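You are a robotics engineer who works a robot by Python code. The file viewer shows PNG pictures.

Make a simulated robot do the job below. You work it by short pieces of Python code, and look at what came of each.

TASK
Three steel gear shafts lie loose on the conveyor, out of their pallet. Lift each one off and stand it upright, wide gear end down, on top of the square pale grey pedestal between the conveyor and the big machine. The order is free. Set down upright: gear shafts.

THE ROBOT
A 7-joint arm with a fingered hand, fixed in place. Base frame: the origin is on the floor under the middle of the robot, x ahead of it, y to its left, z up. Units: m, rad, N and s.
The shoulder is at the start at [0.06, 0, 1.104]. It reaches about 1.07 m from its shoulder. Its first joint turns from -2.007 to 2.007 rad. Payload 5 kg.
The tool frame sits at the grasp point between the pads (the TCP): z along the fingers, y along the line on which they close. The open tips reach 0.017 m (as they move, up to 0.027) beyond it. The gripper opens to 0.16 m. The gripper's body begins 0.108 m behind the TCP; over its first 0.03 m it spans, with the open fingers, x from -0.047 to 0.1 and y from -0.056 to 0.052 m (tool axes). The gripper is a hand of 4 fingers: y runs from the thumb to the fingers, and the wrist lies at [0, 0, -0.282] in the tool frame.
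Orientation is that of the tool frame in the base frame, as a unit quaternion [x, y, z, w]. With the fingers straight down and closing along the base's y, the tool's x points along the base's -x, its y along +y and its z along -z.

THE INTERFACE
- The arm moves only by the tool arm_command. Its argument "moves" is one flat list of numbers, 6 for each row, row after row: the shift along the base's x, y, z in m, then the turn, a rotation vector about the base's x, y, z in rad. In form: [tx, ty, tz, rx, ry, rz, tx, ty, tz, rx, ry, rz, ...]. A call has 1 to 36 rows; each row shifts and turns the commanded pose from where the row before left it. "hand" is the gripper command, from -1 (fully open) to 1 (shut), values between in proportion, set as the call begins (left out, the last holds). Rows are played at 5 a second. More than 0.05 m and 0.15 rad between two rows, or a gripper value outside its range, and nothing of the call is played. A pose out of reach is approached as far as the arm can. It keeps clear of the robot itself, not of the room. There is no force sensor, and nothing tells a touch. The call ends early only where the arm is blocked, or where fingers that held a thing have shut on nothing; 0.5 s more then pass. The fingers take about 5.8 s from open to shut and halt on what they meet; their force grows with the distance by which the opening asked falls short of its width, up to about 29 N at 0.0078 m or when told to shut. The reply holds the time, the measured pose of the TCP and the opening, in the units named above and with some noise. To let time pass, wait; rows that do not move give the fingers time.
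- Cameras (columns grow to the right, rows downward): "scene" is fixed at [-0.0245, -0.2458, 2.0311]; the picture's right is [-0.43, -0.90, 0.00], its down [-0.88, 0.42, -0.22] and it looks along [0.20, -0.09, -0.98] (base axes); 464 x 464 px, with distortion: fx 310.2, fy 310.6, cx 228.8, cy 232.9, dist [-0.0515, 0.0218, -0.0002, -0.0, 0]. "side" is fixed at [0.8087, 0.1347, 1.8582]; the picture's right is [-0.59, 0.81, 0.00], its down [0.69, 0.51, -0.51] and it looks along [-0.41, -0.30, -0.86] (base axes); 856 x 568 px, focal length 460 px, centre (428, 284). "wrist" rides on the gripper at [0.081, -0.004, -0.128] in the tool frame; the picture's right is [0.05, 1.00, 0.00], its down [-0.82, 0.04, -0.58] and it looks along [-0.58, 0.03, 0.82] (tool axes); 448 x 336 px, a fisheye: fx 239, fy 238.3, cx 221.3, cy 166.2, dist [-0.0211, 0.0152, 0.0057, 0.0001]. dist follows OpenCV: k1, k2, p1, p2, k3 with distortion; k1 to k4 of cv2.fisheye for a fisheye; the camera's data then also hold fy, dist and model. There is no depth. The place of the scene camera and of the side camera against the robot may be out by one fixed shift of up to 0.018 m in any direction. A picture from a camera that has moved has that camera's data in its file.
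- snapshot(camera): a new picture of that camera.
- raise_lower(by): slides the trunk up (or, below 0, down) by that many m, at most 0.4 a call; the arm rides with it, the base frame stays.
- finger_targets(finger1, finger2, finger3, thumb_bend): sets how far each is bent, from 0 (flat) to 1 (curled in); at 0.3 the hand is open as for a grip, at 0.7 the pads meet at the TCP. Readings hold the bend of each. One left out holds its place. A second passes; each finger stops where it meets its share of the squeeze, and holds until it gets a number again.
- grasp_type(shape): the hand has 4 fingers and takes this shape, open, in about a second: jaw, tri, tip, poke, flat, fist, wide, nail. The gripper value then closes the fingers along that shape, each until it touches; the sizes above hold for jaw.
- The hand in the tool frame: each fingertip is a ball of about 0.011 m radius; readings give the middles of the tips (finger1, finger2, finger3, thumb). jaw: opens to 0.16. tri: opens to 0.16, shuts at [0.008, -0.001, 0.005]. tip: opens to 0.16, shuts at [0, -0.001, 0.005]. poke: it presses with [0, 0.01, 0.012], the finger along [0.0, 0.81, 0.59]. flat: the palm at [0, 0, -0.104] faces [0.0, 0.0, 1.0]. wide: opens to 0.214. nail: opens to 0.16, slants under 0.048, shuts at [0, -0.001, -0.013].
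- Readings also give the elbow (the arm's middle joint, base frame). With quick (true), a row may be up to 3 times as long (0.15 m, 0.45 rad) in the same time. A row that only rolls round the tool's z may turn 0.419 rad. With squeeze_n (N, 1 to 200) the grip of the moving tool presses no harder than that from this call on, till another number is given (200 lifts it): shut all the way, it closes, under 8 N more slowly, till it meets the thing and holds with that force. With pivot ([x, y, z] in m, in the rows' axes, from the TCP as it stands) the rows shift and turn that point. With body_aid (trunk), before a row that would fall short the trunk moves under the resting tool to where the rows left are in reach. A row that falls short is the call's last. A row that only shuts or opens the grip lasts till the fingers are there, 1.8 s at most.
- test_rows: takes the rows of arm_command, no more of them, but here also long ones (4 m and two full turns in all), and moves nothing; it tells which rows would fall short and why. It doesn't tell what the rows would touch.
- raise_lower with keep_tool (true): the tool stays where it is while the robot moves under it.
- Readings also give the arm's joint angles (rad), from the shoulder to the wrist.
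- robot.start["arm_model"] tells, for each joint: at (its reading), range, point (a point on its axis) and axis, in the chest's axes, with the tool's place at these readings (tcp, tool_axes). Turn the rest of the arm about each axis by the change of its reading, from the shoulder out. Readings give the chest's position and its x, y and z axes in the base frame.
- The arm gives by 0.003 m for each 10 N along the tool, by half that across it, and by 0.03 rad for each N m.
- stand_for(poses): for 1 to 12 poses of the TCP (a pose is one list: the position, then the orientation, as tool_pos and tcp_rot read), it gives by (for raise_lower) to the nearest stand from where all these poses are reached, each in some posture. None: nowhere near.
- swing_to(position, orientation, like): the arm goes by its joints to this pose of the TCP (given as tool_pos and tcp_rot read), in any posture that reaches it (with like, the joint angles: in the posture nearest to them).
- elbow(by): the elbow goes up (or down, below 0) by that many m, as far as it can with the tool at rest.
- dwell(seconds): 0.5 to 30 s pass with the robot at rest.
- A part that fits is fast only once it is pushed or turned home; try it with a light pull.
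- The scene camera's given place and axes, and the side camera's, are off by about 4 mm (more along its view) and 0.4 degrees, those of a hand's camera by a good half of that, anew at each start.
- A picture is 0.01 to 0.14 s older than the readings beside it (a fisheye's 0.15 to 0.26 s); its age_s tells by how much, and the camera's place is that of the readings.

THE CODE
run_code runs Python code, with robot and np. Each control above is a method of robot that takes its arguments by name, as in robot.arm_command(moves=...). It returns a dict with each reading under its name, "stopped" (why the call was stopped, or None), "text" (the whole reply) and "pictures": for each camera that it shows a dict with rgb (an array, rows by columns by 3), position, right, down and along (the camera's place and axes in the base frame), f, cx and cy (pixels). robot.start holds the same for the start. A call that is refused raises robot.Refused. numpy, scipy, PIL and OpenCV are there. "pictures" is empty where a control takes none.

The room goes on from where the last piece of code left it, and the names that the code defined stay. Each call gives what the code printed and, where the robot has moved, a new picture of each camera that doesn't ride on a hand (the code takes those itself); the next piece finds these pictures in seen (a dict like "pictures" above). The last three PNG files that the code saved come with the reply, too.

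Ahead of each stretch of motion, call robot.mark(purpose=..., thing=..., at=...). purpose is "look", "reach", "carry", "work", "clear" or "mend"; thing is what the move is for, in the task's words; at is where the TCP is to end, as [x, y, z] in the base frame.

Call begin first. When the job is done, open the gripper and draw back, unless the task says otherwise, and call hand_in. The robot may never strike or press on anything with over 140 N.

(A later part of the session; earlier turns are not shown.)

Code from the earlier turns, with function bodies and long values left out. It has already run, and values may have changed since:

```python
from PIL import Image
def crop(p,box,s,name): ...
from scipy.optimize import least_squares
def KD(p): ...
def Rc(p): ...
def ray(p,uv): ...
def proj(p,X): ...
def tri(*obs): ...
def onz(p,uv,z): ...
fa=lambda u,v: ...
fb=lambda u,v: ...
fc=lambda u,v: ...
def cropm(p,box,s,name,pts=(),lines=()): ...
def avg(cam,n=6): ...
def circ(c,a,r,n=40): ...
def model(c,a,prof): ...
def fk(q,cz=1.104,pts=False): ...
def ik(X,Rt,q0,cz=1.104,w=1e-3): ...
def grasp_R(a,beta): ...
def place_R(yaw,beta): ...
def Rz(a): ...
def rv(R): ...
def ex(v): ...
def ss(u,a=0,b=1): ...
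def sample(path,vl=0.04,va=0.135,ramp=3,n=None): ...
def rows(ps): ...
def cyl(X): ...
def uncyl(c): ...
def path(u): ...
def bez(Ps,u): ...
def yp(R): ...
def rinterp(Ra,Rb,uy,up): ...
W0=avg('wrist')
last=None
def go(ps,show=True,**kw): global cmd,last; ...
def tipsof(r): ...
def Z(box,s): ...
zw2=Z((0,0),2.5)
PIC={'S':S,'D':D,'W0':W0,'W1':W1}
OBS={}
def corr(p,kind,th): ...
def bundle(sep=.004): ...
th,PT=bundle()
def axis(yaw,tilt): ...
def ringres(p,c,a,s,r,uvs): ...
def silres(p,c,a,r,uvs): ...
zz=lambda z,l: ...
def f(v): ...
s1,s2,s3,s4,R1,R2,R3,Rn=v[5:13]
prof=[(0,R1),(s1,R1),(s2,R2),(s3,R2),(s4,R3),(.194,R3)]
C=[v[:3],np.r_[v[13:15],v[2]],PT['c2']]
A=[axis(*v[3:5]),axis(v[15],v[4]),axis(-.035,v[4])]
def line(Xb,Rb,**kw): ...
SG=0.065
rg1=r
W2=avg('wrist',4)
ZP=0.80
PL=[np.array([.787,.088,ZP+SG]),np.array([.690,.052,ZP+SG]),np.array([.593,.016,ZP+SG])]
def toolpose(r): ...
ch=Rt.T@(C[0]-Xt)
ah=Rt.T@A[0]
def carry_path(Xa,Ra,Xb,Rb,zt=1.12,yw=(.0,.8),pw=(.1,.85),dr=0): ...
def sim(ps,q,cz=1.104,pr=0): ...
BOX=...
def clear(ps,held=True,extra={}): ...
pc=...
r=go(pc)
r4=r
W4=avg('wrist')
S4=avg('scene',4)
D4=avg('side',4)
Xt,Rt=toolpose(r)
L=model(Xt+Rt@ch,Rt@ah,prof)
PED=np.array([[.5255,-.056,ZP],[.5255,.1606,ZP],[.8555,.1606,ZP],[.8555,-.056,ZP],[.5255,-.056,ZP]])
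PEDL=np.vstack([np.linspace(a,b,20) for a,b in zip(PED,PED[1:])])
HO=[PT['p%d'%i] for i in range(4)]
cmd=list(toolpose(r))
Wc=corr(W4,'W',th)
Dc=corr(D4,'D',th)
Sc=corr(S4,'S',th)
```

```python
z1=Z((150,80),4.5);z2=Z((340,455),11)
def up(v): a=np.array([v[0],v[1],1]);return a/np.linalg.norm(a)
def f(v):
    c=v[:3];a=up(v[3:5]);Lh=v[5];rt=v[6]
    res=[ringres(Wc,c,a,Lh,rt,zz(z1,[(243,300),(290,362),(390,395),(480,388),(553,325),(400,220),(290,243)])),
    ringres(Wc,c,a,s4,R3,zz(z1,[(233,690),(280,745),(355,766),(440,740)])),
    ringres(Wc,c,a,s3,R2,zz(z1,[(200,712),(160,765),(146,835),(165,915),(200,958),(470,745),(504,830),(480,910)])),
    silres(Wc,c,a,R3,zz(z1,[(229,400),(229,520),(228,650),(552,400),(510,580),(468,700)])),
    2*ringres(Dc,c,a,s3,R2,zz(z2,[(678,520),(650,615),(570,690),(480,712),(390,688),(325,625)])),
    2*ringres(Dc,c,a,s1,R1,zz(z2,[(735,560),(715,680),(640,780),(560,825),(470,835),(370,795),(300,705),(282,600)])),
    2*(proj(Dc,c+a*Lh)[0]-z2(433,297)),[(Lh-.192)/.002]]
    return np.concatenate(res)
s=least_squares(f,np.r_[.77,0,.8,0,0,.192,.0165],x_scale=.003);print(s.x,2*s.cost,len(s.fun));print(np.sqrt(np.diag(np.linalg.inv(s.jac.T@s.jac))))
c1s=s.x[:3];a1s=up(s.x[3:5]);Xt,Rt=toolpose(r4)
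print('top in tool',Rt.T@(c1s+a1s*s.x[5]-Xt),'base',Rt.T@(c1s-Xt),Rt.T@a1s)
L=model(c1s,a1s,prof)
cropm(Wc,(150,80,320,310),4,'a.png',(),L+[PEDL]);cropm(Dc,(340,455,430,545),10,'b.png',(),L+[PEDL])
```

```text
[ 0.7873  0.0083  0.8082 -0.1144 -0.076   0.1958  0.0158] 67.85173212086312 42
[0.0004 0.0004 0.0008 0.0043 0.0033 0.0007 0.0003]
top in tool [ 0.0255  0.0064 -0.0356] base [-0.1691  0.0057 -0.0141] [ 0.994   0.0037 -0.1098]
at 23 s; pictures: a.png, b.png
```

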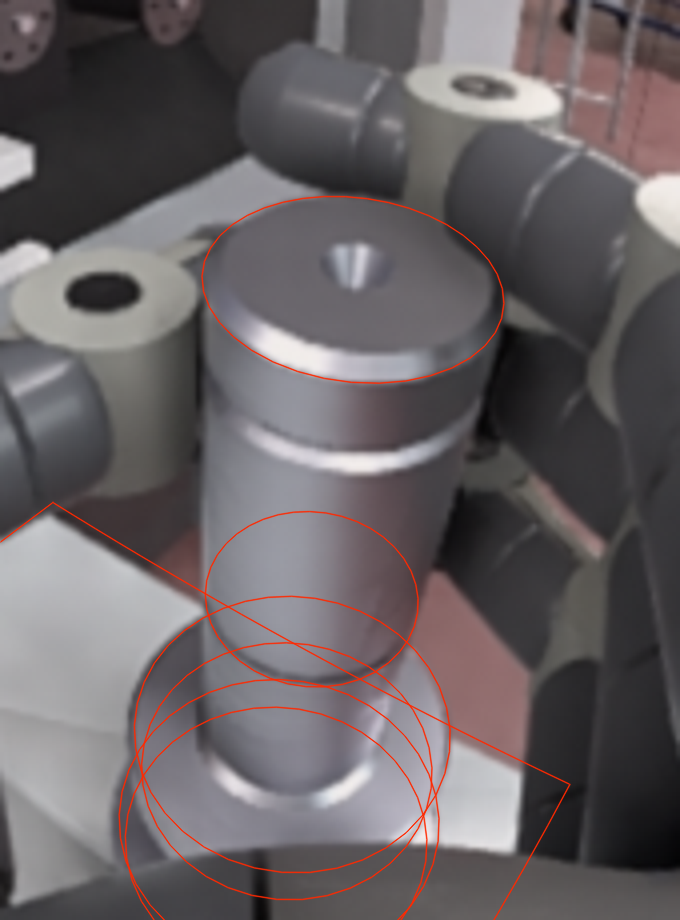

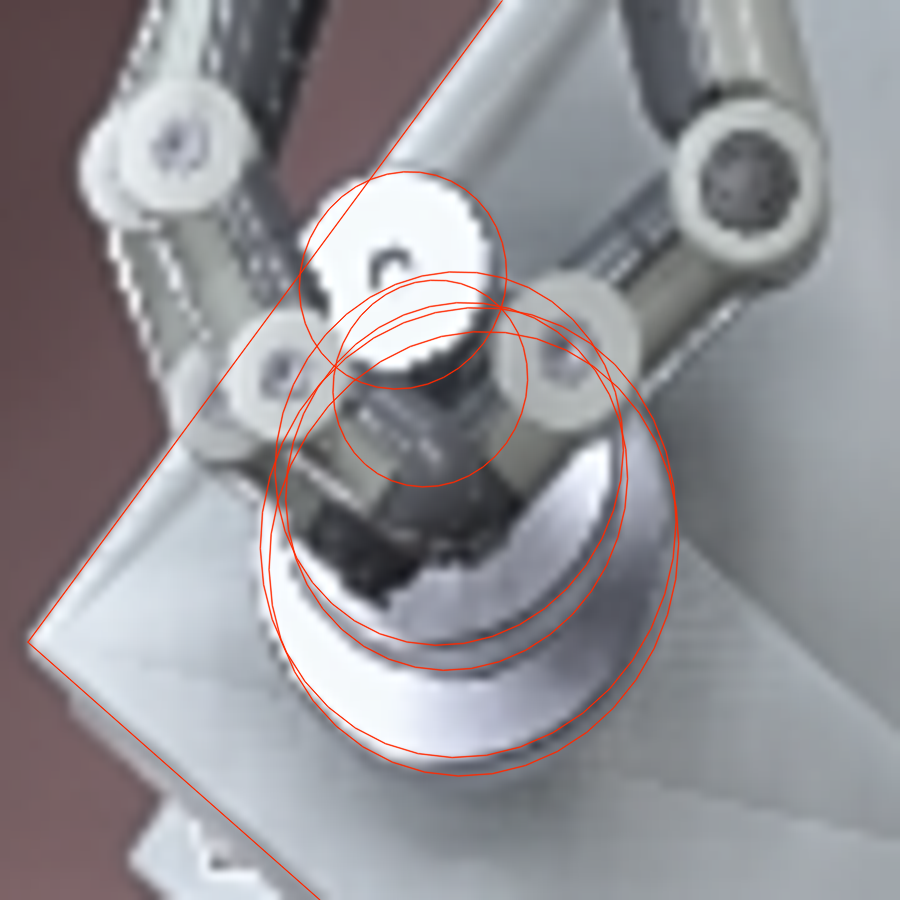

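```python
def go(ps,show=True,**kw):
    global cmd,last
    m=rows([tuple(cmd)]+list(ps[1:]))
    cmd=[np.array(ps[-1][0]),np.array(ps[-1][1])]
    for i in range(0,len(m),216):
        last=robot.arm_command(moves=m[i:i+216],**kw)
        if last['stopped']: print('STOPPED',last['stopped']);cmd=list(toolpose(last));break
    if show: print(last['text'])
    print('err',np.array(last['tool_pos'])-ps[-1][0],rv(toolpose(last)[1]@ps[-1][1].T))
    return last
d=np.array([.83,.555,0]);Xe=cmd[0]+d*.014+np.array([d[1],-d[0],0])*.005
robot.mark(purpose='mend',thing='first gear shaft',at=[float(x) for x in Xe])
r=go(line(Xe,cmd[1],vl=.0013,ramp=1),hand=-0.25);r5=r
W5=avg('wrist');S5=avg('scene',4);D5=avg('side',4)
L=model([.788,.009,ZP],[0,0,1],prof)
cropm(corr(W5,'W',th),(0,0,448,336),2.5,'a.png',HO,L+[PEDL]);cropm(corr(D5,'D',th),(320,400,560,568),5,'b.png',HO,L);crop(S5,(0,130,130,290),6,'c.png')
```

```text
time: 25.9
tool_pos: [0.8005, 0.02, 0.9716]
tcp_rot: [0.671, 0.208, 0.681, -0.209]
grip_width: 0.098
shape: jaw
bend: [0.45, 0.45, 0.45, 0.46]
fingertips: [[0.0293, 0.06, 0.0065], [-0.0005, 0.0611, 0.0059], [-0.0298, 0.061, 0.006], [0.0004, -0.0631, 0.0043]]
joint angles: [0.482, 0.932, 0.265, 1.81, 1.74, 1.389, -1.745]
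elbow: [0.3597, -0.147, 1.3048]
joints allow a turn about the tool's z of: [4.712, -1.222]
trunk travel left (down, up): [-0.714, 0.276]
chest position: [0.0002, -0.0005, 1.1047]
chest axes: [[1.0, 0.0, -0.0002], [0.0, 1.0, 0.0], [0.0002, 0.0, 1.0]]
err [-0.0055 -0.0028 -0.006 ] [-0.0051  0.0118  0.0009]
at 26 s; pictures: scene, side, a.png, b.png, c.png
```

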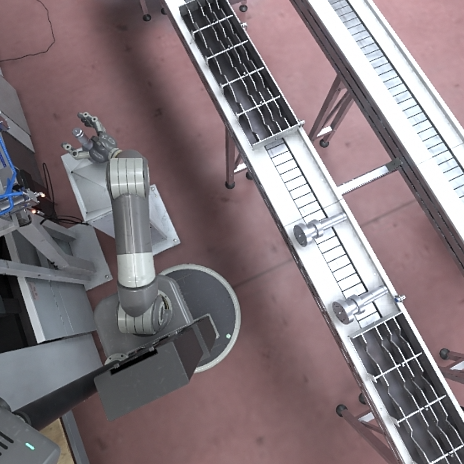

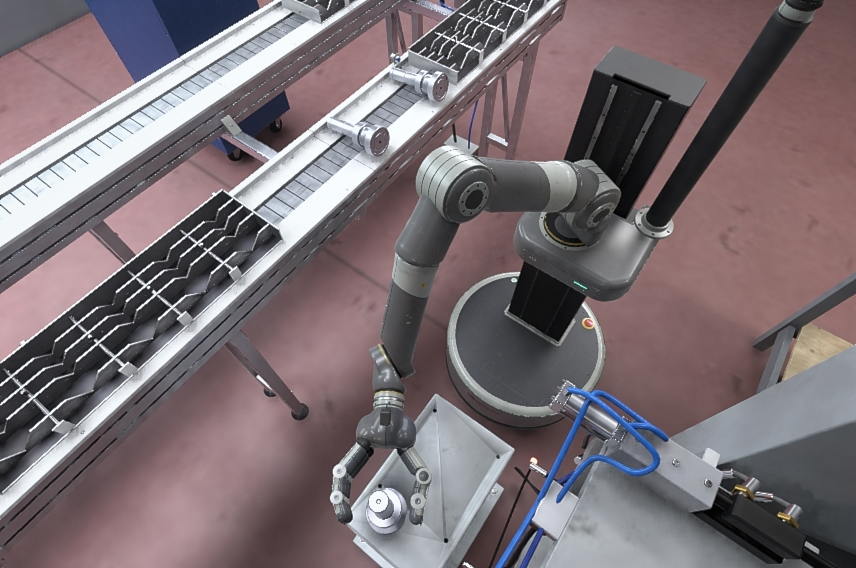

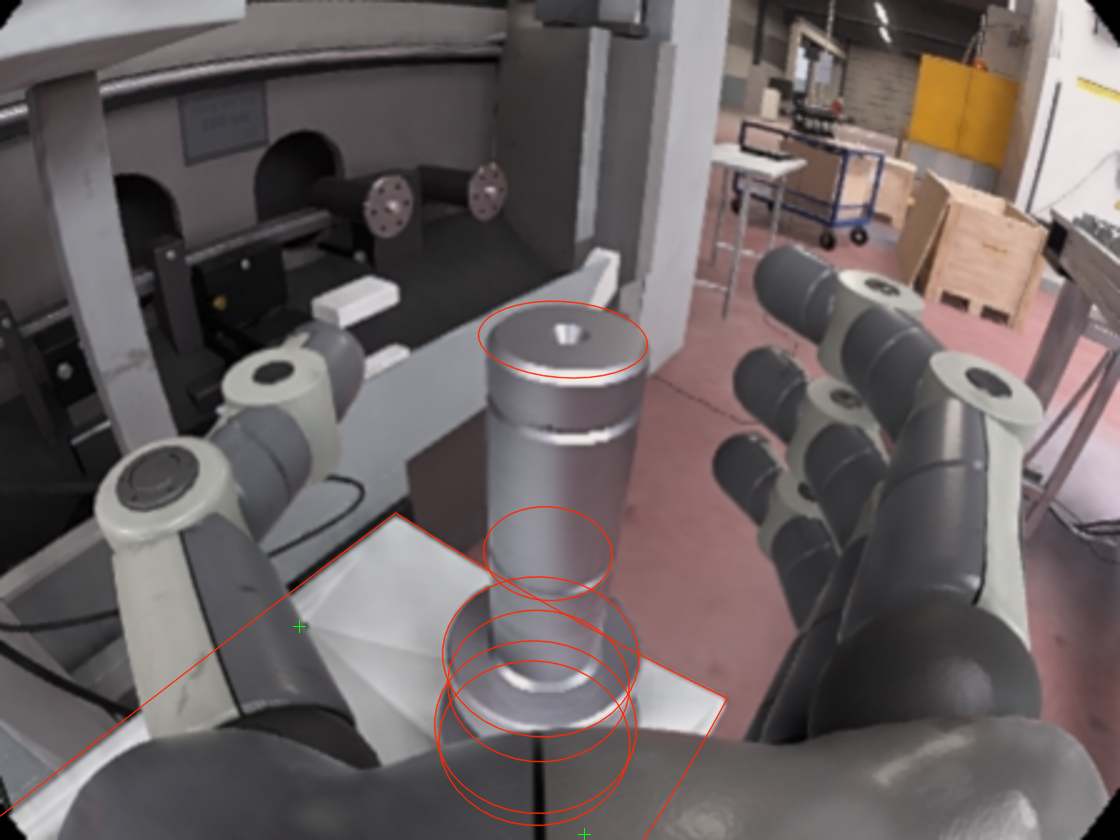

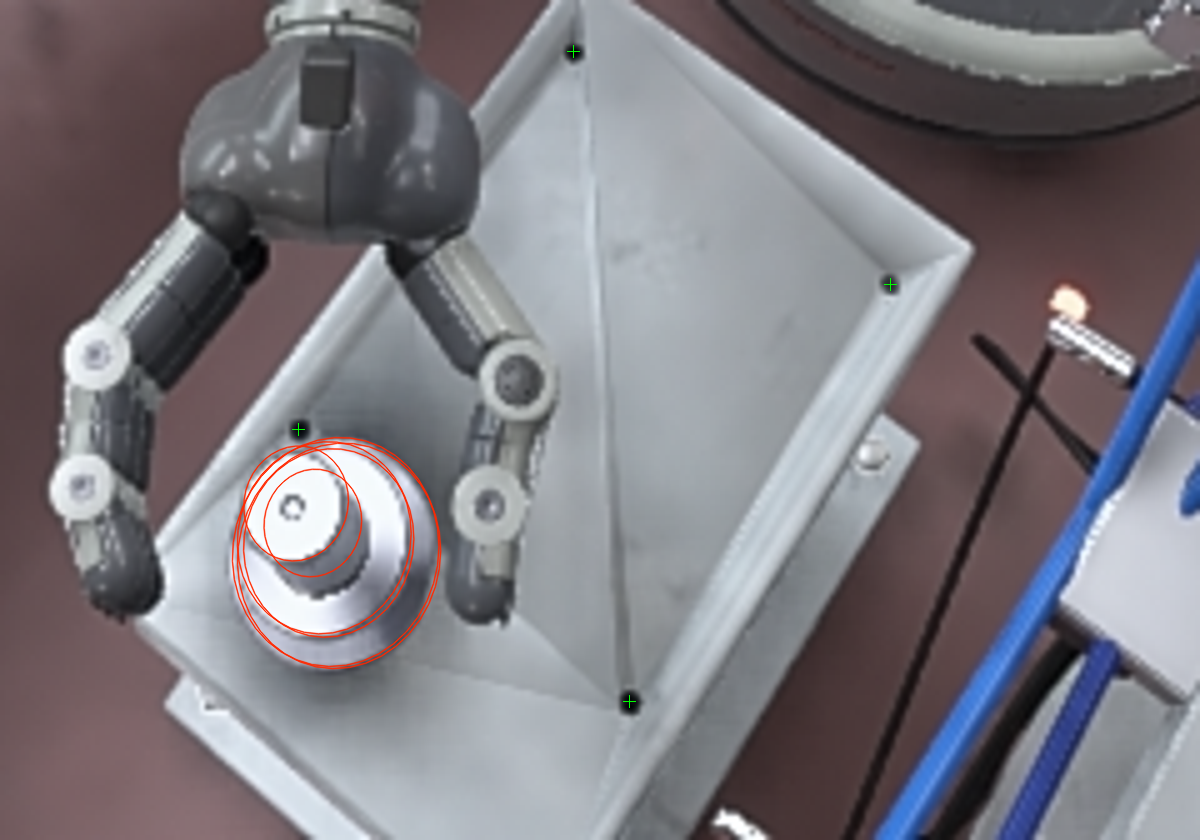

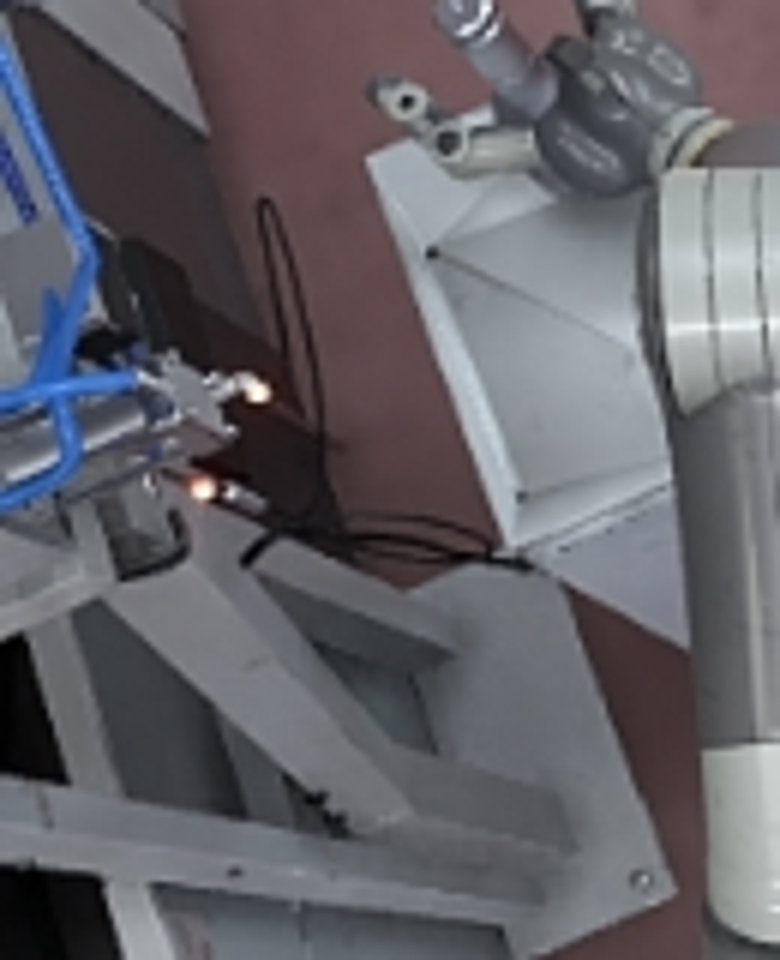

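```python
cmd=list(toolpose(r5))
PIC.update(W5=W5)
OBS['p6'].append(('W5',zw2(726,699),.8))
OBS['p7']=[('S',Z((50,125),6)(65,190),.6),('W0',Z((110,90),6)(745,907),.8),('W5',zw2(396,515),.8)]
OBS['top1']=[('S',Z((0,130),6)(462,12),.6),('D',Z((320,400),5)(292,508),.4),('W5',zw2(569,334),.6)]
th,PT=bundle()
Sc=corr(S5,'S',th);Dc=corr(D5,'D',th);Wc=corr(W5,'W',th);W0c=corr(W0,'W',th);z3=Z((0,130),6);z4=Z((320,400),5)
print('cable end',tri((Sc,z3(265,198)),(Wc,zw2(362,490))),tri((Sc,z3(265,198)),(W0c,(268,234))))
print('lamp',tri((Sc,z3(258,390)),(Dc,z4(1068,300)),(W0c,(291,252))))
print('loop2',tri((Sc,z3(530,566)),(Dc,z4(975,338)),(W0c,(251,104))))
print('cyl',tri((Sc,z3(175,352)),(Dc,(550,406))),tri((Sc,z3(235,430)),(Dc,(566,385))))
print('valve',tri((Sc,z3(42,-5)),(Dc,(532,520))))
print('post',onz(Wc,zw2(65,85),1.1),onz(Wc,zw2(240,10),1.1))
```

```text
chi2 29.643222970263718 72
[[-0.0016 -0.0035  0.0058]
 [ 0.0001  0.0021 -0.    ]
 [-0.0006 -0.0003  0.0027]
 [-0.0004 -0.0026  0.001 ]
 [-0.0004  0.     -0.0021]
 [ 0.0008  0.0018 -0.002 ]
 [ 0.0001  0.0011  0.0001]]
s1 [ 0.1387 -0.6273  0.9152] [0.001  0.001  0.0014]
s2 [ 0.1395 -0.55    0.9178] [0.001  0.0011 0.0013]
s3 [ 0.1396 -0.7173  0.9186] [0.0011 0.001  0.0016]
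p0 [ 0.5605 -0.0342  0.8011] [0.0009 0.0008 0.002 ]
p1 [0.5601 0.1382 0.7968] [0.0011 0.001  0.0023]
p2 [ 0.7607 -0.0345  0.802 ] [0.0013 0.0008 0.0019]
p3 [0.7605 0.1379 0.8   ] [0.0015 0.0009 0.002 ]
p4 [ 0.5258 -0.0559  0.7976] [0.0016 0.0017 0.0041]
p5 [0.525  0.1603 0.7995] [0.0017 0.0017 0.0044]
p6 [ 0.855  -0.0557  0.7998] [0.002  0.001  0.0033]
c0 [ 0.2267 -0.5742  0.963 ] [0.0013 0.0016 0.0023]
c1 [ 0.0788 -0.5738  0.9625] [0.0015 0.0017 0.0024]
c2 [-0.2153 -0.573   0.9634] [0.0021 0.0019 0.003 ]
g2 [ 0.4086 -0.7117  0.9109] [0.001  0.001  0.0014]
g3 [ 0.3707 -0.712   0.9101] [0.0009 0.001  0.0014]
g4 [ 0.3323 -0.7118  0.9104] [0.0009 0.001  0.0015]
g5 [ 0.2943 -0.7122  0.9092] [0.0009 0.001  0.0015]
g6 [ 0.2564 -0.7121  0.9102] [0.0009 0.001  0.0016]
g9 [ 0.1421 -0.7123  0.9089] [0.0011 0.001  0.0017]
g10 [ 0.1037 -0.712   0.9087] [0.0012 0.0011 0.0017]
p7 [0.8548 0.1598 0.7991] [0.0028 0.0022 0.0033]
top1 [0.7898 0.0088 0.9931] [0.0014 0.0008 0.0012]
cable end (array([0.9066, 0.2648, 0.7264]), [array([0.3, 0.4]), array([ 0.4, -0.8])]) (array([0.9002, 0.2632, 0.7398]), [array([-0.7,  0.1]), array([-0.9, -0.3])])
lamp (array([0.5806, 0.1894, 1.0236]), [array([-0.1,  0.3]), array([0.4, 0.4]), array([-1.5,  0.6])])
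loop2 (array([0.5385, 0.1772, 0.7129]), [array([0.5, 1.7]), array([-2.6, -1.5]), array([2.4, 3.6])])
cyl (array([0.535 , 0.161 , 1.1647]), [array([ 0.1, -0. ]), array([0.1, 0. ])]) (array([0.488 , 0.1589, 1.1508]), [array([-2.2,  1.5]), array([-4.8, -0.8])])
valve (array([0.708 , 0.1773, 1.2191]), [array([-10.4,   5.8]), array([-26.5,  -8.7])])
post [0.9492 1.1872 1.1   ] [0.9083 0.3662 1.1   ]
at 26 s; pictures: none, as the robot has not moved
```

```python
from scipy.optimize import differential_evolution
def chain(ps,rs,n=4):
    return np.vstack([np.c_[np.linspace(a,b,n),np.linspace(ra,rb,n)] for a,b,ra,rb in zip(ps,ps[1:],rs,rs[1:])])
def handsph(yt):
    out=[]
    for x,y in zip((.03,0,-.03),yt[:3]):
        out.append(chain([[x,y,.006],[x,y+.016,-.02],[x,.046+.52*y,-.058],[x,.032,-.105]],[.011,.013,.014,.014]))
    y=yt[3];out.append(chain([[0,-y,.004],[0,-(.016+.76*y),-.023],[0,-(.051+.35*y),-.06],[0,-.035,-.105]],[.011,.014,.016,.016]))
    out.append(np.array([[x,y,-.135,.033] for x in(-.018,.018) for y in(-.024,.024)]+[[.085,0,-.135,.022],[0,0,-.18,.035],[0,0,-.22,.045],[0,0,-.282,.06]]))
    return np.vstack(out)
HC=handsph([.024,.041,.034,.043]);HO_=handsph([.055,.055,.055,.057])
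ZH=-0.002
SS=np.vstack([chain([[.02,0,ZH],[.115,0,ZH]],[.018,.02],8),np.c_[circ([.009-SG,0,ZH],[1,0,.001],.033,13),np.full(13,.011)]])
def world(sp,X,R): return np.c_[sp[:,:3]@R.T+X,sp[:,3]]
def dshaft(w,Pc):
    rr=np.hypot(w[:,0]-Pc[0],w[:,1]-Pc[1]);h=w[:,2]-ZP
    return min((np.where((rr<r_)&(h<t),rr-r_,np.hypot(np.maximum(rr-r_,0),np.maximum(h-t,0)))-w[:,3]).min() for r_,t in((.0423,.018),(.034,.075),(.018,.193)))
CAB=chain([[.58,.19,1.02],[.7,.212,.92],[.9,.26,.75]],[.01,.004,.004],12)
def dmach(w):
    d1=(np.linalg.norm(w[:,None,:3]-CAB[None,:,:3],axis=2)-w[:,3:4]-CAB[:,3]).min()
    return min([d1]+[dbox(w,*b) for b in(([.47,.155,1.08],[1.2,.6,1.3]),([.45,.19,.9],[.6,.6,1.1]),([-.2,.29,0],[1.5,.8,1.3]))])
def dbox(w,lo,hi): return (np.linalg.norm(np.maximum(0,np.maximum(np.array(lo)-w[:,:3],w[:,:3]-np.array(hi))),axis=1)-w[:,3]).min()
def pivpose(Pc,yaw,t,h=0,rim=None):
    rim=np.array([-SG,0,ZH+.0418]) if rim is None else rim
    R=place_R(yaw,t);pv=np.array([Pc[0]+.0418*np.cos(yaw),Pc[1]+.0418*np.sin(yaw),ZP+h]);return pv-R@rim,R
P1=np.array([.7895,.0088])
def swept(Pc,yaw):
    return np.vstack([world(np.vstack([HC,SS]),*pivpose(Pc,yaw,np.radians(t),h)) for t,h in((62,.012),(48,0),(32,0),(16,0))]+[world(HO_,*pivpose(Pc,yaw,0))])
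def scores(v):
    P2=v[:2];P3=v[3:5];a=swept(P2,v[2]);b=swept(P3,v[5])
    edge=lambda p:min(p[0]-.5255,.855-p[0],p[1]+.056,.160-p[1])-.042
    return np.array([dshaft(a,P1),dmach(a)-.005,dshaft(b,P1),dshaft(b,P2),dmach(b)-.005,edge(P2)+.008,edge(P3)+.008])
for b in ([(.62,.8),(.05,.11),(-.5,1),(.575,.62),(-.005,.05),(-.8,.6)],[(.7,.8),(.05,.11),(-.5,1),(.575,.66),(-.005,.11),(0,1.6)],[(.575,.62),(-.005,.11),(-.5,1.6),(.6,.8),(-.005,.11),(-.5,1.7)]):
    s=differential_evolution(lambda v:-scores(v).min()-.02*np.minimum(scores(v),.04).sum(),b,seed=1,maxiter=60,popsize=10,polish=False);print(s.x,np.degrees(s.x[[2,5]]),scores(s.x))
```

```text
[ 0.6794  0.0773  0.6686  0.5818 -0.0011 -0.5819] [ 38.3104 -33.3423] [0.0208 0.0209 0.0718 0.0209 0.0223 0.0487 0.0209]
[ 0.7034  0.0963  0.4512  0.576  -0.0048  1.1854] [25.8539 67.92  ] [0.0163 0.0163 0.0924 0.0214 0.0173 0.0297 0.0165]
[ 0.5751  0.083   0.1629  0.6563 -0.0048  1.072 ] [ 9.3316 61.4228] [0.0715 0.0154 0.0153 0.0153 0.0439 0.0156 0.0172]
at 26 s; pictures: none, as the robot has not moved
```

```python
def bpath(cps,Ra,Rb,yw,pw): return lambda u:(bez(cps,u),rinterp(Ra,Rb,ss(u,*yw),ss(u,*pw)))
HW=handsph([.06,.06,.06,.063])
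def lying(i): return chain([C[i]+A[i]*.01,C[i]+A[i]*.065,C[i]+A[i]*.1,C[i]+A[i]*.18],[.044,.036,.02,.02],4)
def check(ps,sp,stand=(),lie=()):
    ws=[world(sp,*p) for p in ps];out={}
    fs={k:(lambda w,b=b:dbox(w,*b)) for k,b in BOX.items() if k!='mach'};fs['mach']=dmach
    for i,Pc in enumerate(stand): fs['stand%d'%i]=lambda w,Pc=Pc:dshaft(w,Pc)
    for i in lie: fs['lie%d'%i]=lambda w,l=lying(i):(np.linalg.norm(w[:,None,:3]-l[None,:,:3],axis=2)-w[:,3:4]-l[:,3]).min()
    for k,f in fs.items():
        dd=[f(w) for w in ws];out[k]=(round(float(min(dd)),3),int(np.argmin(dd)))
    print(out)
Rg=grasp_R(A[1],0);Xg=C[1]+A[1]*SG+Rg@[0,0.0015,0.002];Xp=Xg-Rg[:,2]*.075
X0,R0=cmd
p_ret=sample(bpath([X0,X0-R0[:,2]*.16+[0,0,.08],[.58,-.35,1.12],[.3,-.62,1.12],Xp+[0,0,.08],Xp],R0,Rg,(.15,.92),(.1,.8)),vl=.047,va=.13)
Q=sim(p_ret,r5['joint angles'],pr=4);check(p_ret,HW,[P1],[1,2]);print([round(dshaft(world(HW,*p),P1),3) for p in p_ret[:8]])
print(robot.test_rows(moves=rows(p_ret))['text'])
P2=np.array([.700,.093]);yaw2=np.radians(29)
Xl=Xg+[0,.004,.05];Xb,Rb=pivpose(P2,yaw2,np.radians(64),.014);print(Xb)
Qg=sim([None,(Xg,Rg),(Xl,Rg)],Q[-1])
p_car=sample(bpath([Xl,Xl+[0,.03,.1],[.45,-.45,1.1],[.5,-.05,1.0],Xb+[-.1,-.03,.07],Xb],Rg,Rb,(.03,.85),(.1,1)),vl=.042,va=.11)
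Qc=sim(p_car,Qg[-1],pr=4);check(p_car,np.vstack([HC,SS]),[P1],[2])
p_piv=sample(lambda u:pivpose(P2,yaw2,np.radians(64)*(1-u),.014*(1-ss(u,0,.25))),vl=.02,va=.06)
Qp=sim(p_piv,Qc[-1],pr=2);check(p_piv,np.vstack([HC,SS]),[P1])
```

```text
0 [0.7894 0.0118 0.9782] [ 0.5   0.91  0.26  1.85  1.72  1.41 -1.75] [ 0.352 -0.149  1.313] [ 0.557 -0.147  0.974]
4 [ 0.6864 -0.1082  1.0353] [ 0.73  0.67  0.16  2.04  1.41  1.53 -1.63] [ 0.265 -0.175  1.384] [ 0.453 -0.265  1.048]
8 [ 0.5825 -0.25    1.0728] [ 0.81  0.31 -0.08  2.15  1.25  1.27 -1.18] [ 0.166 -0.116  1.46 ] [ 0.336 -0.336  1.179]
12 [ 0.4928 -0.3583  1.091 ] [ 0.79  0.11 -0.22  2.1   0.89  0.9  -0.44] [ 0.111 -0.063  1.484] [ 0.287 -0.354  1.283]
16 [ 0.4061 -0.4472  1.0998] [ 0.73  0.13 -0.35  1.9   0.23  0.93  0.37] [ 0.115 -0.067  1.483] [ 0.286 -0.397  1.35 ]
20 [ 0.3148 -0.5248  1.1016] [ 0.75  0.34 -0.5   1.57 -0.13  1.33  0.68] [ 0.164 -0.124  1.458] [ 0.283 -0.492  1.38 ]
24 [ 0.2093 -0.5951  1.0936] [ 0.99  0.65 -0.58  1.16 -0.27  1.85  0.7 ] [ 0.186 -0.229  1.392] [ 0.219 -0.622  1.374]
28 [ 0.0789 -0.6492  1.0398] [ 1.25  0.85 -0.63  0.97 -0.2   1.94  0.76] [ 0.136 -0.303  1.335] [ 0.079 -0.694  1.318]
29 [ 0.0755 -0.6498  1.025 ] [ 1.25  0.86 -0.63  1.   -0.17  1.9   0.77] [ 0.137 -0.305  1.332] [ 0.075 -0.695  1.303]
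n 30 max dq [0.08 0.09 0.06 0.11 0.17 0.13 0.23] min|q6| 0.84 minq4 0.96 err 0.0
{'conv': (0.058, 30), 'palA': (0.108, 16), 'palB': (0.286, 30), 'ped': (0.119, 0), 'mach': (0.124, 0), 'stand0': (0.029, 1), 'lie1': (0.039, 30), 'lie2': (0.179, 30)}
[np.float64(0.032), np.float64(0.029), np.float64(0.035), np.float64(0.055), np.float64(0.088), np.float64(0.126), np.float64(0.166), np.float64(0.205)]
every row is in reach
fingertips at the last pose, as now bent (base frame): [[0.016, -0.677, 1.014], [0.016, -0.648, 1.019], [0.016, -0.618, 1.024], [0.14, -0.649, 1.021]]
[0.7724 0.1331 0.8783]
n 2 max dq [0.04 0.05 0.01 0.17 0.13 0.24 0.07] min|q6| 1.66 minq4 1.0 err 0.0
0 [ 0.078  -0.6291  1.0134] [ 1.2   0.8  -0.64  1.14 -0.14  1.8   0.8 ] [ 0.146 -0.289  1.35 ] [ 0.078 -0.674  1.292]
4 [ 0.1855 -0.5427  1.0628] [ 0.92  0.53 -0.62  1.43 -0.23  1.69  0.83] [ 0.178 -0.193  1.421] [ 0.195 -0.579  1.342]
8 [ 0.3013 -0.4281  1.0632] [ 0.63  0.27 -0.5   1.75 -0.28  1.43  0.91] [ 0.16  -0.096  1.467] [ 0.31  -0.44   1.344]
12 [ 0.3995 -0.3067  1.0463] [ 0.42  0.12 -0.34  1.97 -0.27  1.2   0.95] [ 0.129 -0.046  1.484] [ 0.388 -0.3    1.328]
16 [ 0.4898 -0.1778  1.0185] [ 0.26  0.09 -0.17  2.08 -0.16  0.96  0.91] [ 0.131 -0.026  1.485] [ 0.445 -0.174  1.297]
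20 [ 0.5798 -0.0458  0.9809] [ 0.15  0.22 -0.    2.05  0.02  0.73  0.78] [ 0.181 -0.019  1.473] [ 0.504 -0.069  1.251]
24 [0.6798 0.0743 0.9317] [0.06 0.47 0.13 1.86 0.13 0.54 0.75] [ 0.271 -0.009  1.431] [0.583 0.021 1.191]
28 [0.7724 0.1331 0.8783] [-0.05  0.74  0.1   1.56  0.12  0.5   0.84] [0.349 0.019 1.363] [0.664 0.073 1.131]
n 29 max dq [0.08 0.09 0.04 0.1  0.05 0.07 0.04] min|q6| 0.49 minq4 1.13 err 0.0
{'conv': (0.02, 0), 'palA': (0.069, 9), 'palB': (0.298, 0), 'ped': (0.015, 29), 'mach': (0.013, 27), 'stand0': (0.02, 28), 'lie2': (0.191, 0)}
0 [0.7713 0.1325 0.8789] [-0.03  0.73  0.12  1.59  0.14  0.46  0.83] [0.347 0.014 1.366] [0.659 0.07  1.13 ]
2 [0.7656 0.1293 0.8773] [0.1  0.71 0.26 1.7  0.23 0.27 0.78] [ 0.342 -0.018  1.372] [0.632 0.056 1.114]
4 [0.7583 0.1253 0.873 ] [0.31 0.75 0.49 1.81 0.26 0.04 0.74] [ 0.34  -0.071  1.365] [0.602 0.039 1.09 ]
6 [0.7508 0.1211 0.8745] [ 0.52  0.82  0.71  1.91  0.21 -0.16  0.76] [ 0.335 -0.128  1.347] [0.573 0.023 1.069]
8 [0.743  0.1169 0.8759] [ 0.68  0.92  0.85  1.99  0.12 -0.34  0.79] [ 0.33  -0.18   1.318] [0.546 0.008 1.046]
10 [0.7352 0.1125 0.8762] [ 0.8   1.04  0.94  2.06  0.01 -0.5   0.82] [ 0.324 -0.225  1.28 ] [ 0.523 -0.005  1.018]
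12 [0.7274 0.1082 0.8755] [ 0.89  1.17  0.99  2.1  -0.12 -0.62  0.83] [ 0.315 -0.263  1.235] [ 0.502 -0.017  0.988]
14 [0.7197 0.1039 0.8737] [ 0.97  1.31  1.    2.12 -0.27 -0.72  0.85] [ 0.303 -0.293  1.185] [ 0.484 -0.027  0.955]
16 [0.7123 0.0998 0.871 ] [ 1.03  1.44  1.    2.12 -0.45 -0.78  0.89] [ 0.288 -0.314  1.133] [ 0.47  -0.035  0.92 ]
18 [0.7051 0.0959 0.8672] [ 1.08  1.56  0.98  2.1  -0.65 -0.84  0.95] [ 0.273 -0.325  1.084] [ 0.459 -0.04   0.884]
20 [0.7017 0.094  0.865 ] [ 1.09  1.62  0.97  2.08 -0.76 -0.87  0.99] [ 0.265 -0.328  1.062] [ 0.455 -0.043  0.865]
n 21 max dq [0.11 0.07 0.12 0.06 0.1  0.12 0.04] min|q6| 0.04 minq4 1.56 err 0.0
{'conv': (0.432, 21), 'palA': (0.448, 21), 'palB': (0.846, 21), 'ped': (-0.002, 21), 'mach': (0.02, 0), 'stand0': (0.016, 9)}
at 26 s; pictures: scene, side
```

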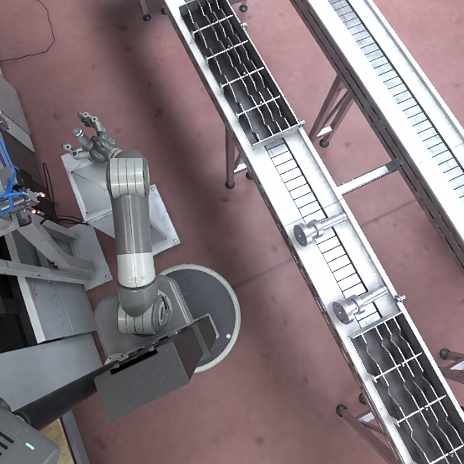

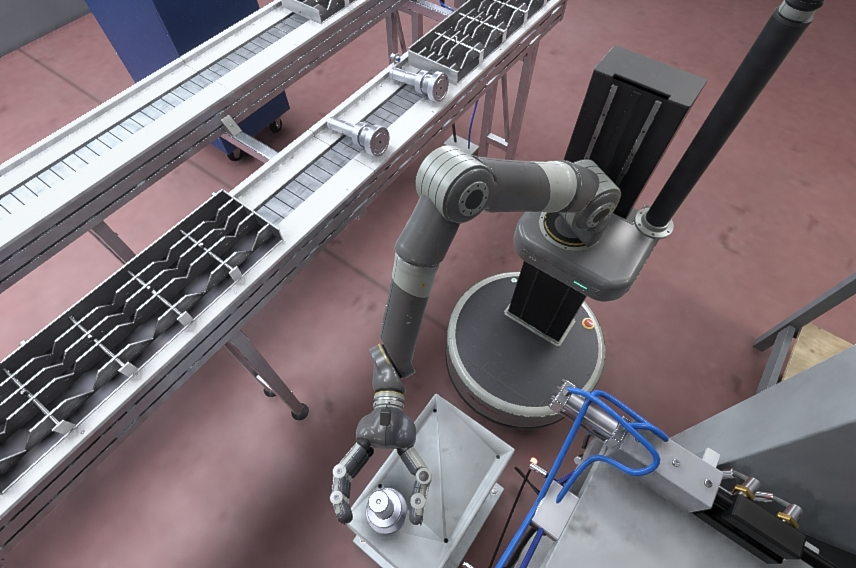

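```python
robot.mark(purpose='reach',thing='second gear shaft',at=[float(x) for x in Xg])
r=go(p_ret);r6=r
W6=avg('wrist');S6=avg('scene',3);D6=avg('side',4)
prof=[(0,R1),(s1,R1),(s2,R2),(s3,R2),(s4,R3),(.192,R3)]
L=sum([model(C[i],A[i],prof) for i in (1,2)],[])
cropm(corr(W6,'W',th),(140,0,310,220),5,'a.png',(),L);cropm(corr(D6,'D',th),(320,380,560,568),4,'b.png',HO,model([*P1,ZP],[0,0,1],prof))
```

```text
time: 32.5
tool_pos: [0.0772, -0.6504, 1.0262]
tcp_rot: [-0.702, 0.707, 0.058, 0.057]
grip_width: 0.098
shape: jaw
bend: [0.45, 0.45, 0.45, 0.46]
fingertips: [[0.0293, 0.06, 0.0065], [-0.0005, 0.0611, 0.0059], [-0.0298, 0.061, 0.006], [0.0004, -0.0631, 0.0043]]
joint angles: [1.246, 0.864, -0.635, 0.991, -0.175, 1.913, 0.761]
elbow: [0.1391, -0.3056, 1.3308]
joints allow a turn about the tool's z of: [3.142, -4.189]
trunk travel left (down, up): [-0.714, 0.276]
chest position: [0.0005, 0.0004, 1.1042]
chest axes: [[1.0, 0.0, 0.0], [0.0, 1.0, 0.0003], [0.0, -0.0003, 1.0]]
err [ 0.0017 -0.0006  0.0012] [0.0037 0.002  0.0009]
at 33 s; pictures: scene, side, a.png, b.png
```

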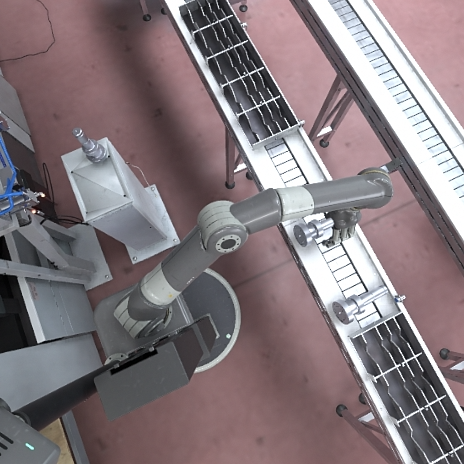

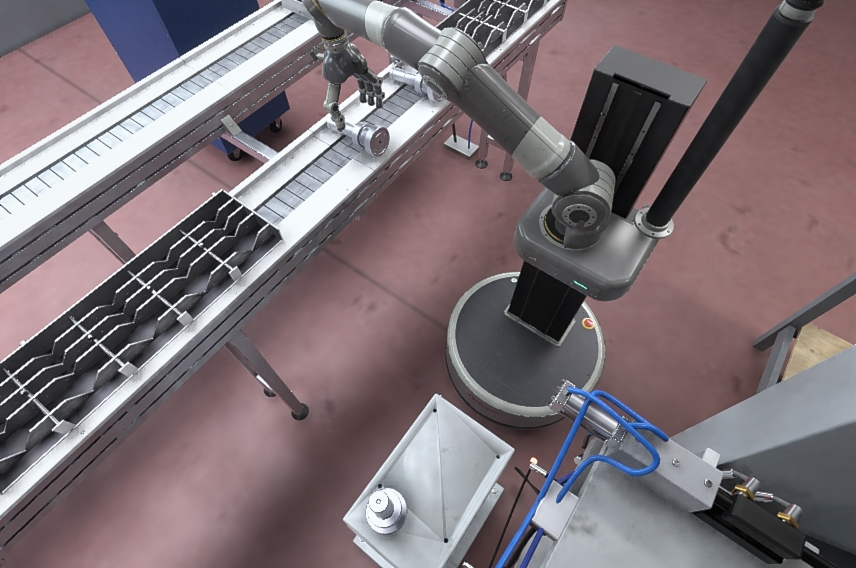

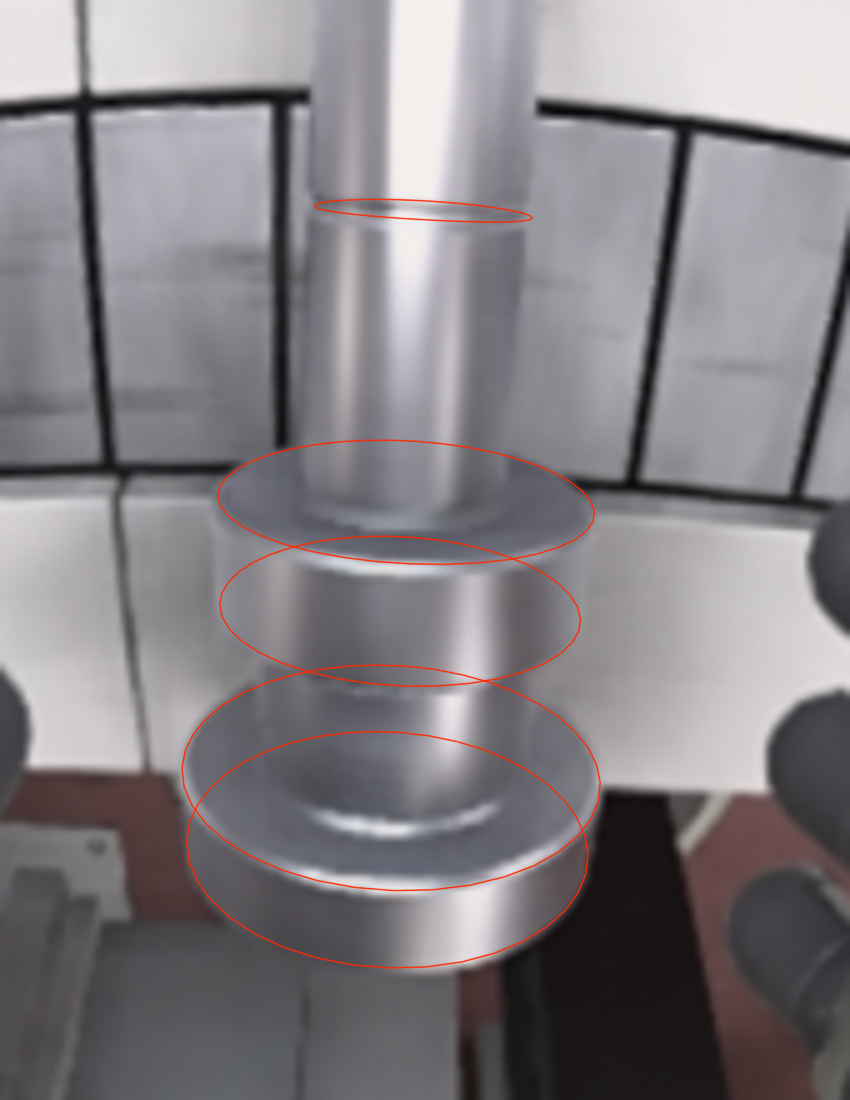

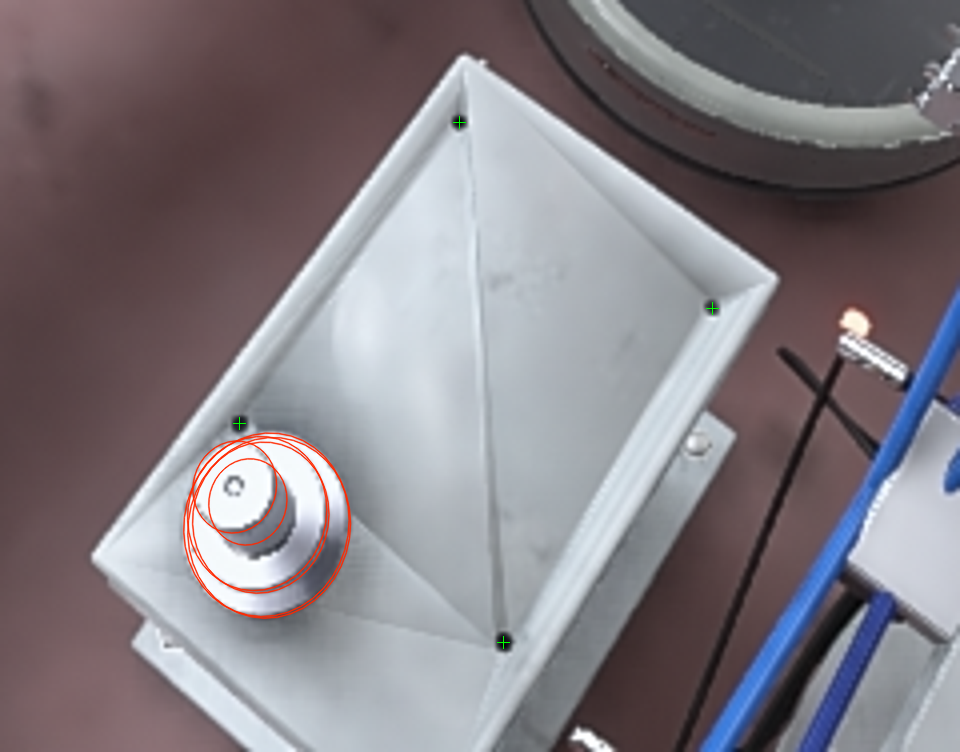

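```python
C[1]=C[1]+[0.0003,0.001,0];SG=0.063
Rg=grasp_R(A[1],0);Xg=C[1]+A[1]*SG+Rg@[0,0.0015,0.002]
robot.mark(purpose='reach',thing='second gear shaft',at=[float(x) for x in Xg])
r=go(line(Xg,Rg,vl=.02,ramp=2),hand=-0.1,show=False)
assert not r['stopped']
r=robot.arm_command(moves=[0.]*6*6,hand=1);rg2=r;print(r['time'],r['tool_pos'],r['fingertips'])
ft=np.array(r['fingertips'])
assert abs(ft[1,1]-ft[3,1]-.083)<.004 and ft[0,1]<.028
W7=avg('wrist',4)
robot.mark(purpose='carry',thing='second gear shaft',at=[float(P2[0]),float(P2[1]),ZP+SG])
r=go(line(cmd[0]+[0,0.004,0.05],cmd[1],vl=.014,ramp=3));r8=r
W8=avg('wrist',4)
Xt,Rt=toolpose(rg2);ch=Rt.T@(C[1]-Xt);ah=Rt.T@A[1];print(ch,ah)
Xt,Rt=toolpose(r)
cropm(corr(W8,'W',th),(0,0,448,336),2.5,'a.png',tipsof(r),model(Xt+Rt@ch,Rt@ah,prof))
```

```text
err [0.0019 0.0014 0.002 ] [0.0037 0.002  0.0009]
37.5 [0.0778, -0.6336, 0.953] [[0.03, 0.0242, 0.0058], [0.0, 0.0409, 0.0058], [-0.0301, 0.035, 0.0057], [0.0003, -0.0428, 0.0036]]
STOPPED stopped in row 6: the held thing left the tool; the commanded pose is now the measured one
time: 39.3
tool_pos: [0.0769, -0.632, 1.003]
tcp_rot: [-0.702, 0.708, 0.058, 0.056]
grip_width: 0.0198
shape: jaw
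bend: [0.7, 0.63, 0.65, 0.64]
fingertips: [[0.0293, 0.0106, 0.0063], [0.0004, 0.0246, 0.0061], [-0.031, 0.0203, 0.0058], [-0.0004, -0.0228, 0.0043]]
joint angles: [1.197, 0.822, -0.649, 1.145, -0.115, 1.777, 0.801]
elbow: [0.1487, -0.2945, 1.3469]
joints allow a turn about the tool's z of: [3.316, -4.189]
trunk travel left (down, up): [-0.714, 0.276]
chest position: [0.0003, 0.0006, 1.1043]
chest axes: [[1.0, 0.0, 0.0002], [0.0, 1.0, 0.0], [-0.0002, 0.0, 1.0]]
stopped in row 6: the held thing left the tool; the commanded pose is now the measured one
err [ 0.001  -0.0011  0.0017] [ 0.0022  0.0035 -0.0004]
[-0.0614  0.0004 -0.0003] [ 1.      0.0006 -0.0037]
at 40 s; pictures: scene, side, a.png
```

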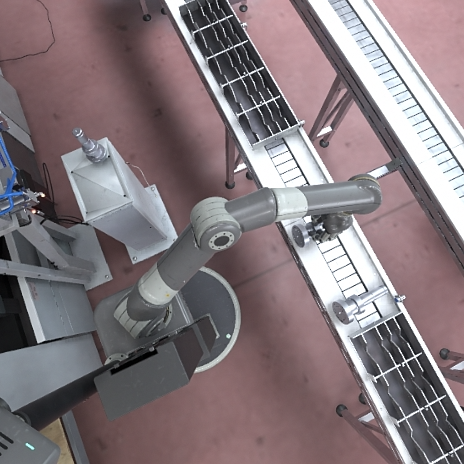

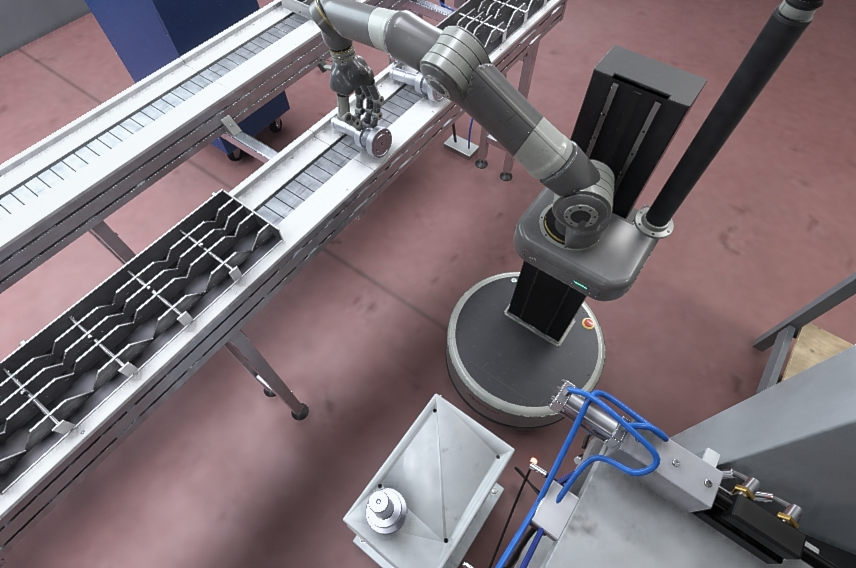

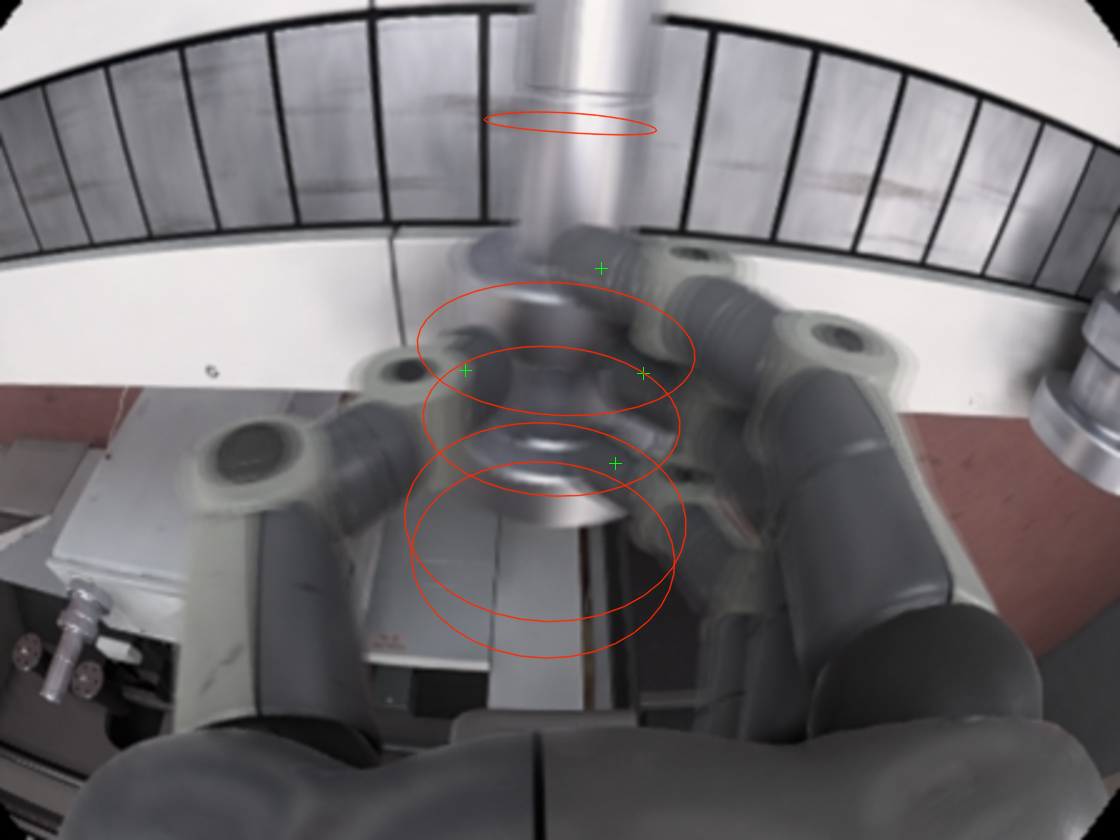

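```python
print(rg1['text']);print(rg2['text'])
W9=avg('wrist');S9=avg('scene',4);D9=avg('side',4)
a=np.asarray(W2['rgb']);b=np.asarray(W7['rgb'])
im=np.vstack([a[40:290],b[40:290]]).astype(np.uint8);Image.fromarray(im).resize((448*5//2,500*5//2),Image.BICUBIC).save('a.png')
L=sum([model(C[i],A[i],prof) for i in (1,2)],[])
cropm(corr(W9,'W',th),(0,0,448,336),2.5,'b.png',(),L);cropm(corr(D9,'D',th),(310,50,460,180),7,'c.png',(),L)
```

```text
time: 14.6
tool_pos: [0.2234, -0.6378, 0.95]
tcp_rot: [-0.705, 0.705, 0.06, 0.055]
grip_width: 0.0522
shape: jaw
bend: [0.64, 0.55, 0.59, 0.54]
fingertips: [[0.0297, 0.0241, 0.0058], [0.001, 0.0403, 0.0052], [-0.0299, 0.0327, 0.0061], [-0.0006, -0.0427, 0.003]]
joint angles: [0.922, 1.025, -0.888, 1.058, 0.147, 1.831, 0.885]
elbow: [0.243, -0.291, 1.2856]
joints allow a turn about the tool's z of: [2.967, -4.363]
trunk travel left (down, up): [-0.713, 0.277]
chest position: [0.0005, -0.0007, 1.1041]
chest axes: [[1.0, 0.0, -0.0001], [0.0, 1.0, 0.0005], [0.0001, -0.0005, 1.0]]
time: 37.5
tool_pos: [0.0778, -0.6336, 0.953]
tcp_rot: [-0.702, 0.707, 0.058, 0.057]
grip_width: 0.0529
shape: jaw
bend: [0.63, 0.55, 0.58, 0.55]
fingertips: [[0.03, 0.0242, 0.0058], [0.0, 0.0409, 0.0058], [-0.0301, 0.035, 0.0057], [0.0003, -0.0428, 0.0036]]
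joint angles: [1.199, 0.873, -0.634, 1.185, -0.042, 1.665, 0.838]
elbow: [0.1535, -0.304, 1.328]
joints allow a turn about the tool's z of: [3.316, -4.363]
trunk travel left (down, up): [-0.714, 0.276]
chest position: [0.0005, 0.0003, 1.1042]
chest axes: [[1.0, 0.0, 0.0], [0.0, 1.0, 0.0003], [0.0, -0.0003, 1.0]]
at 40 s; pictures: a.png, b.png, c.png
```

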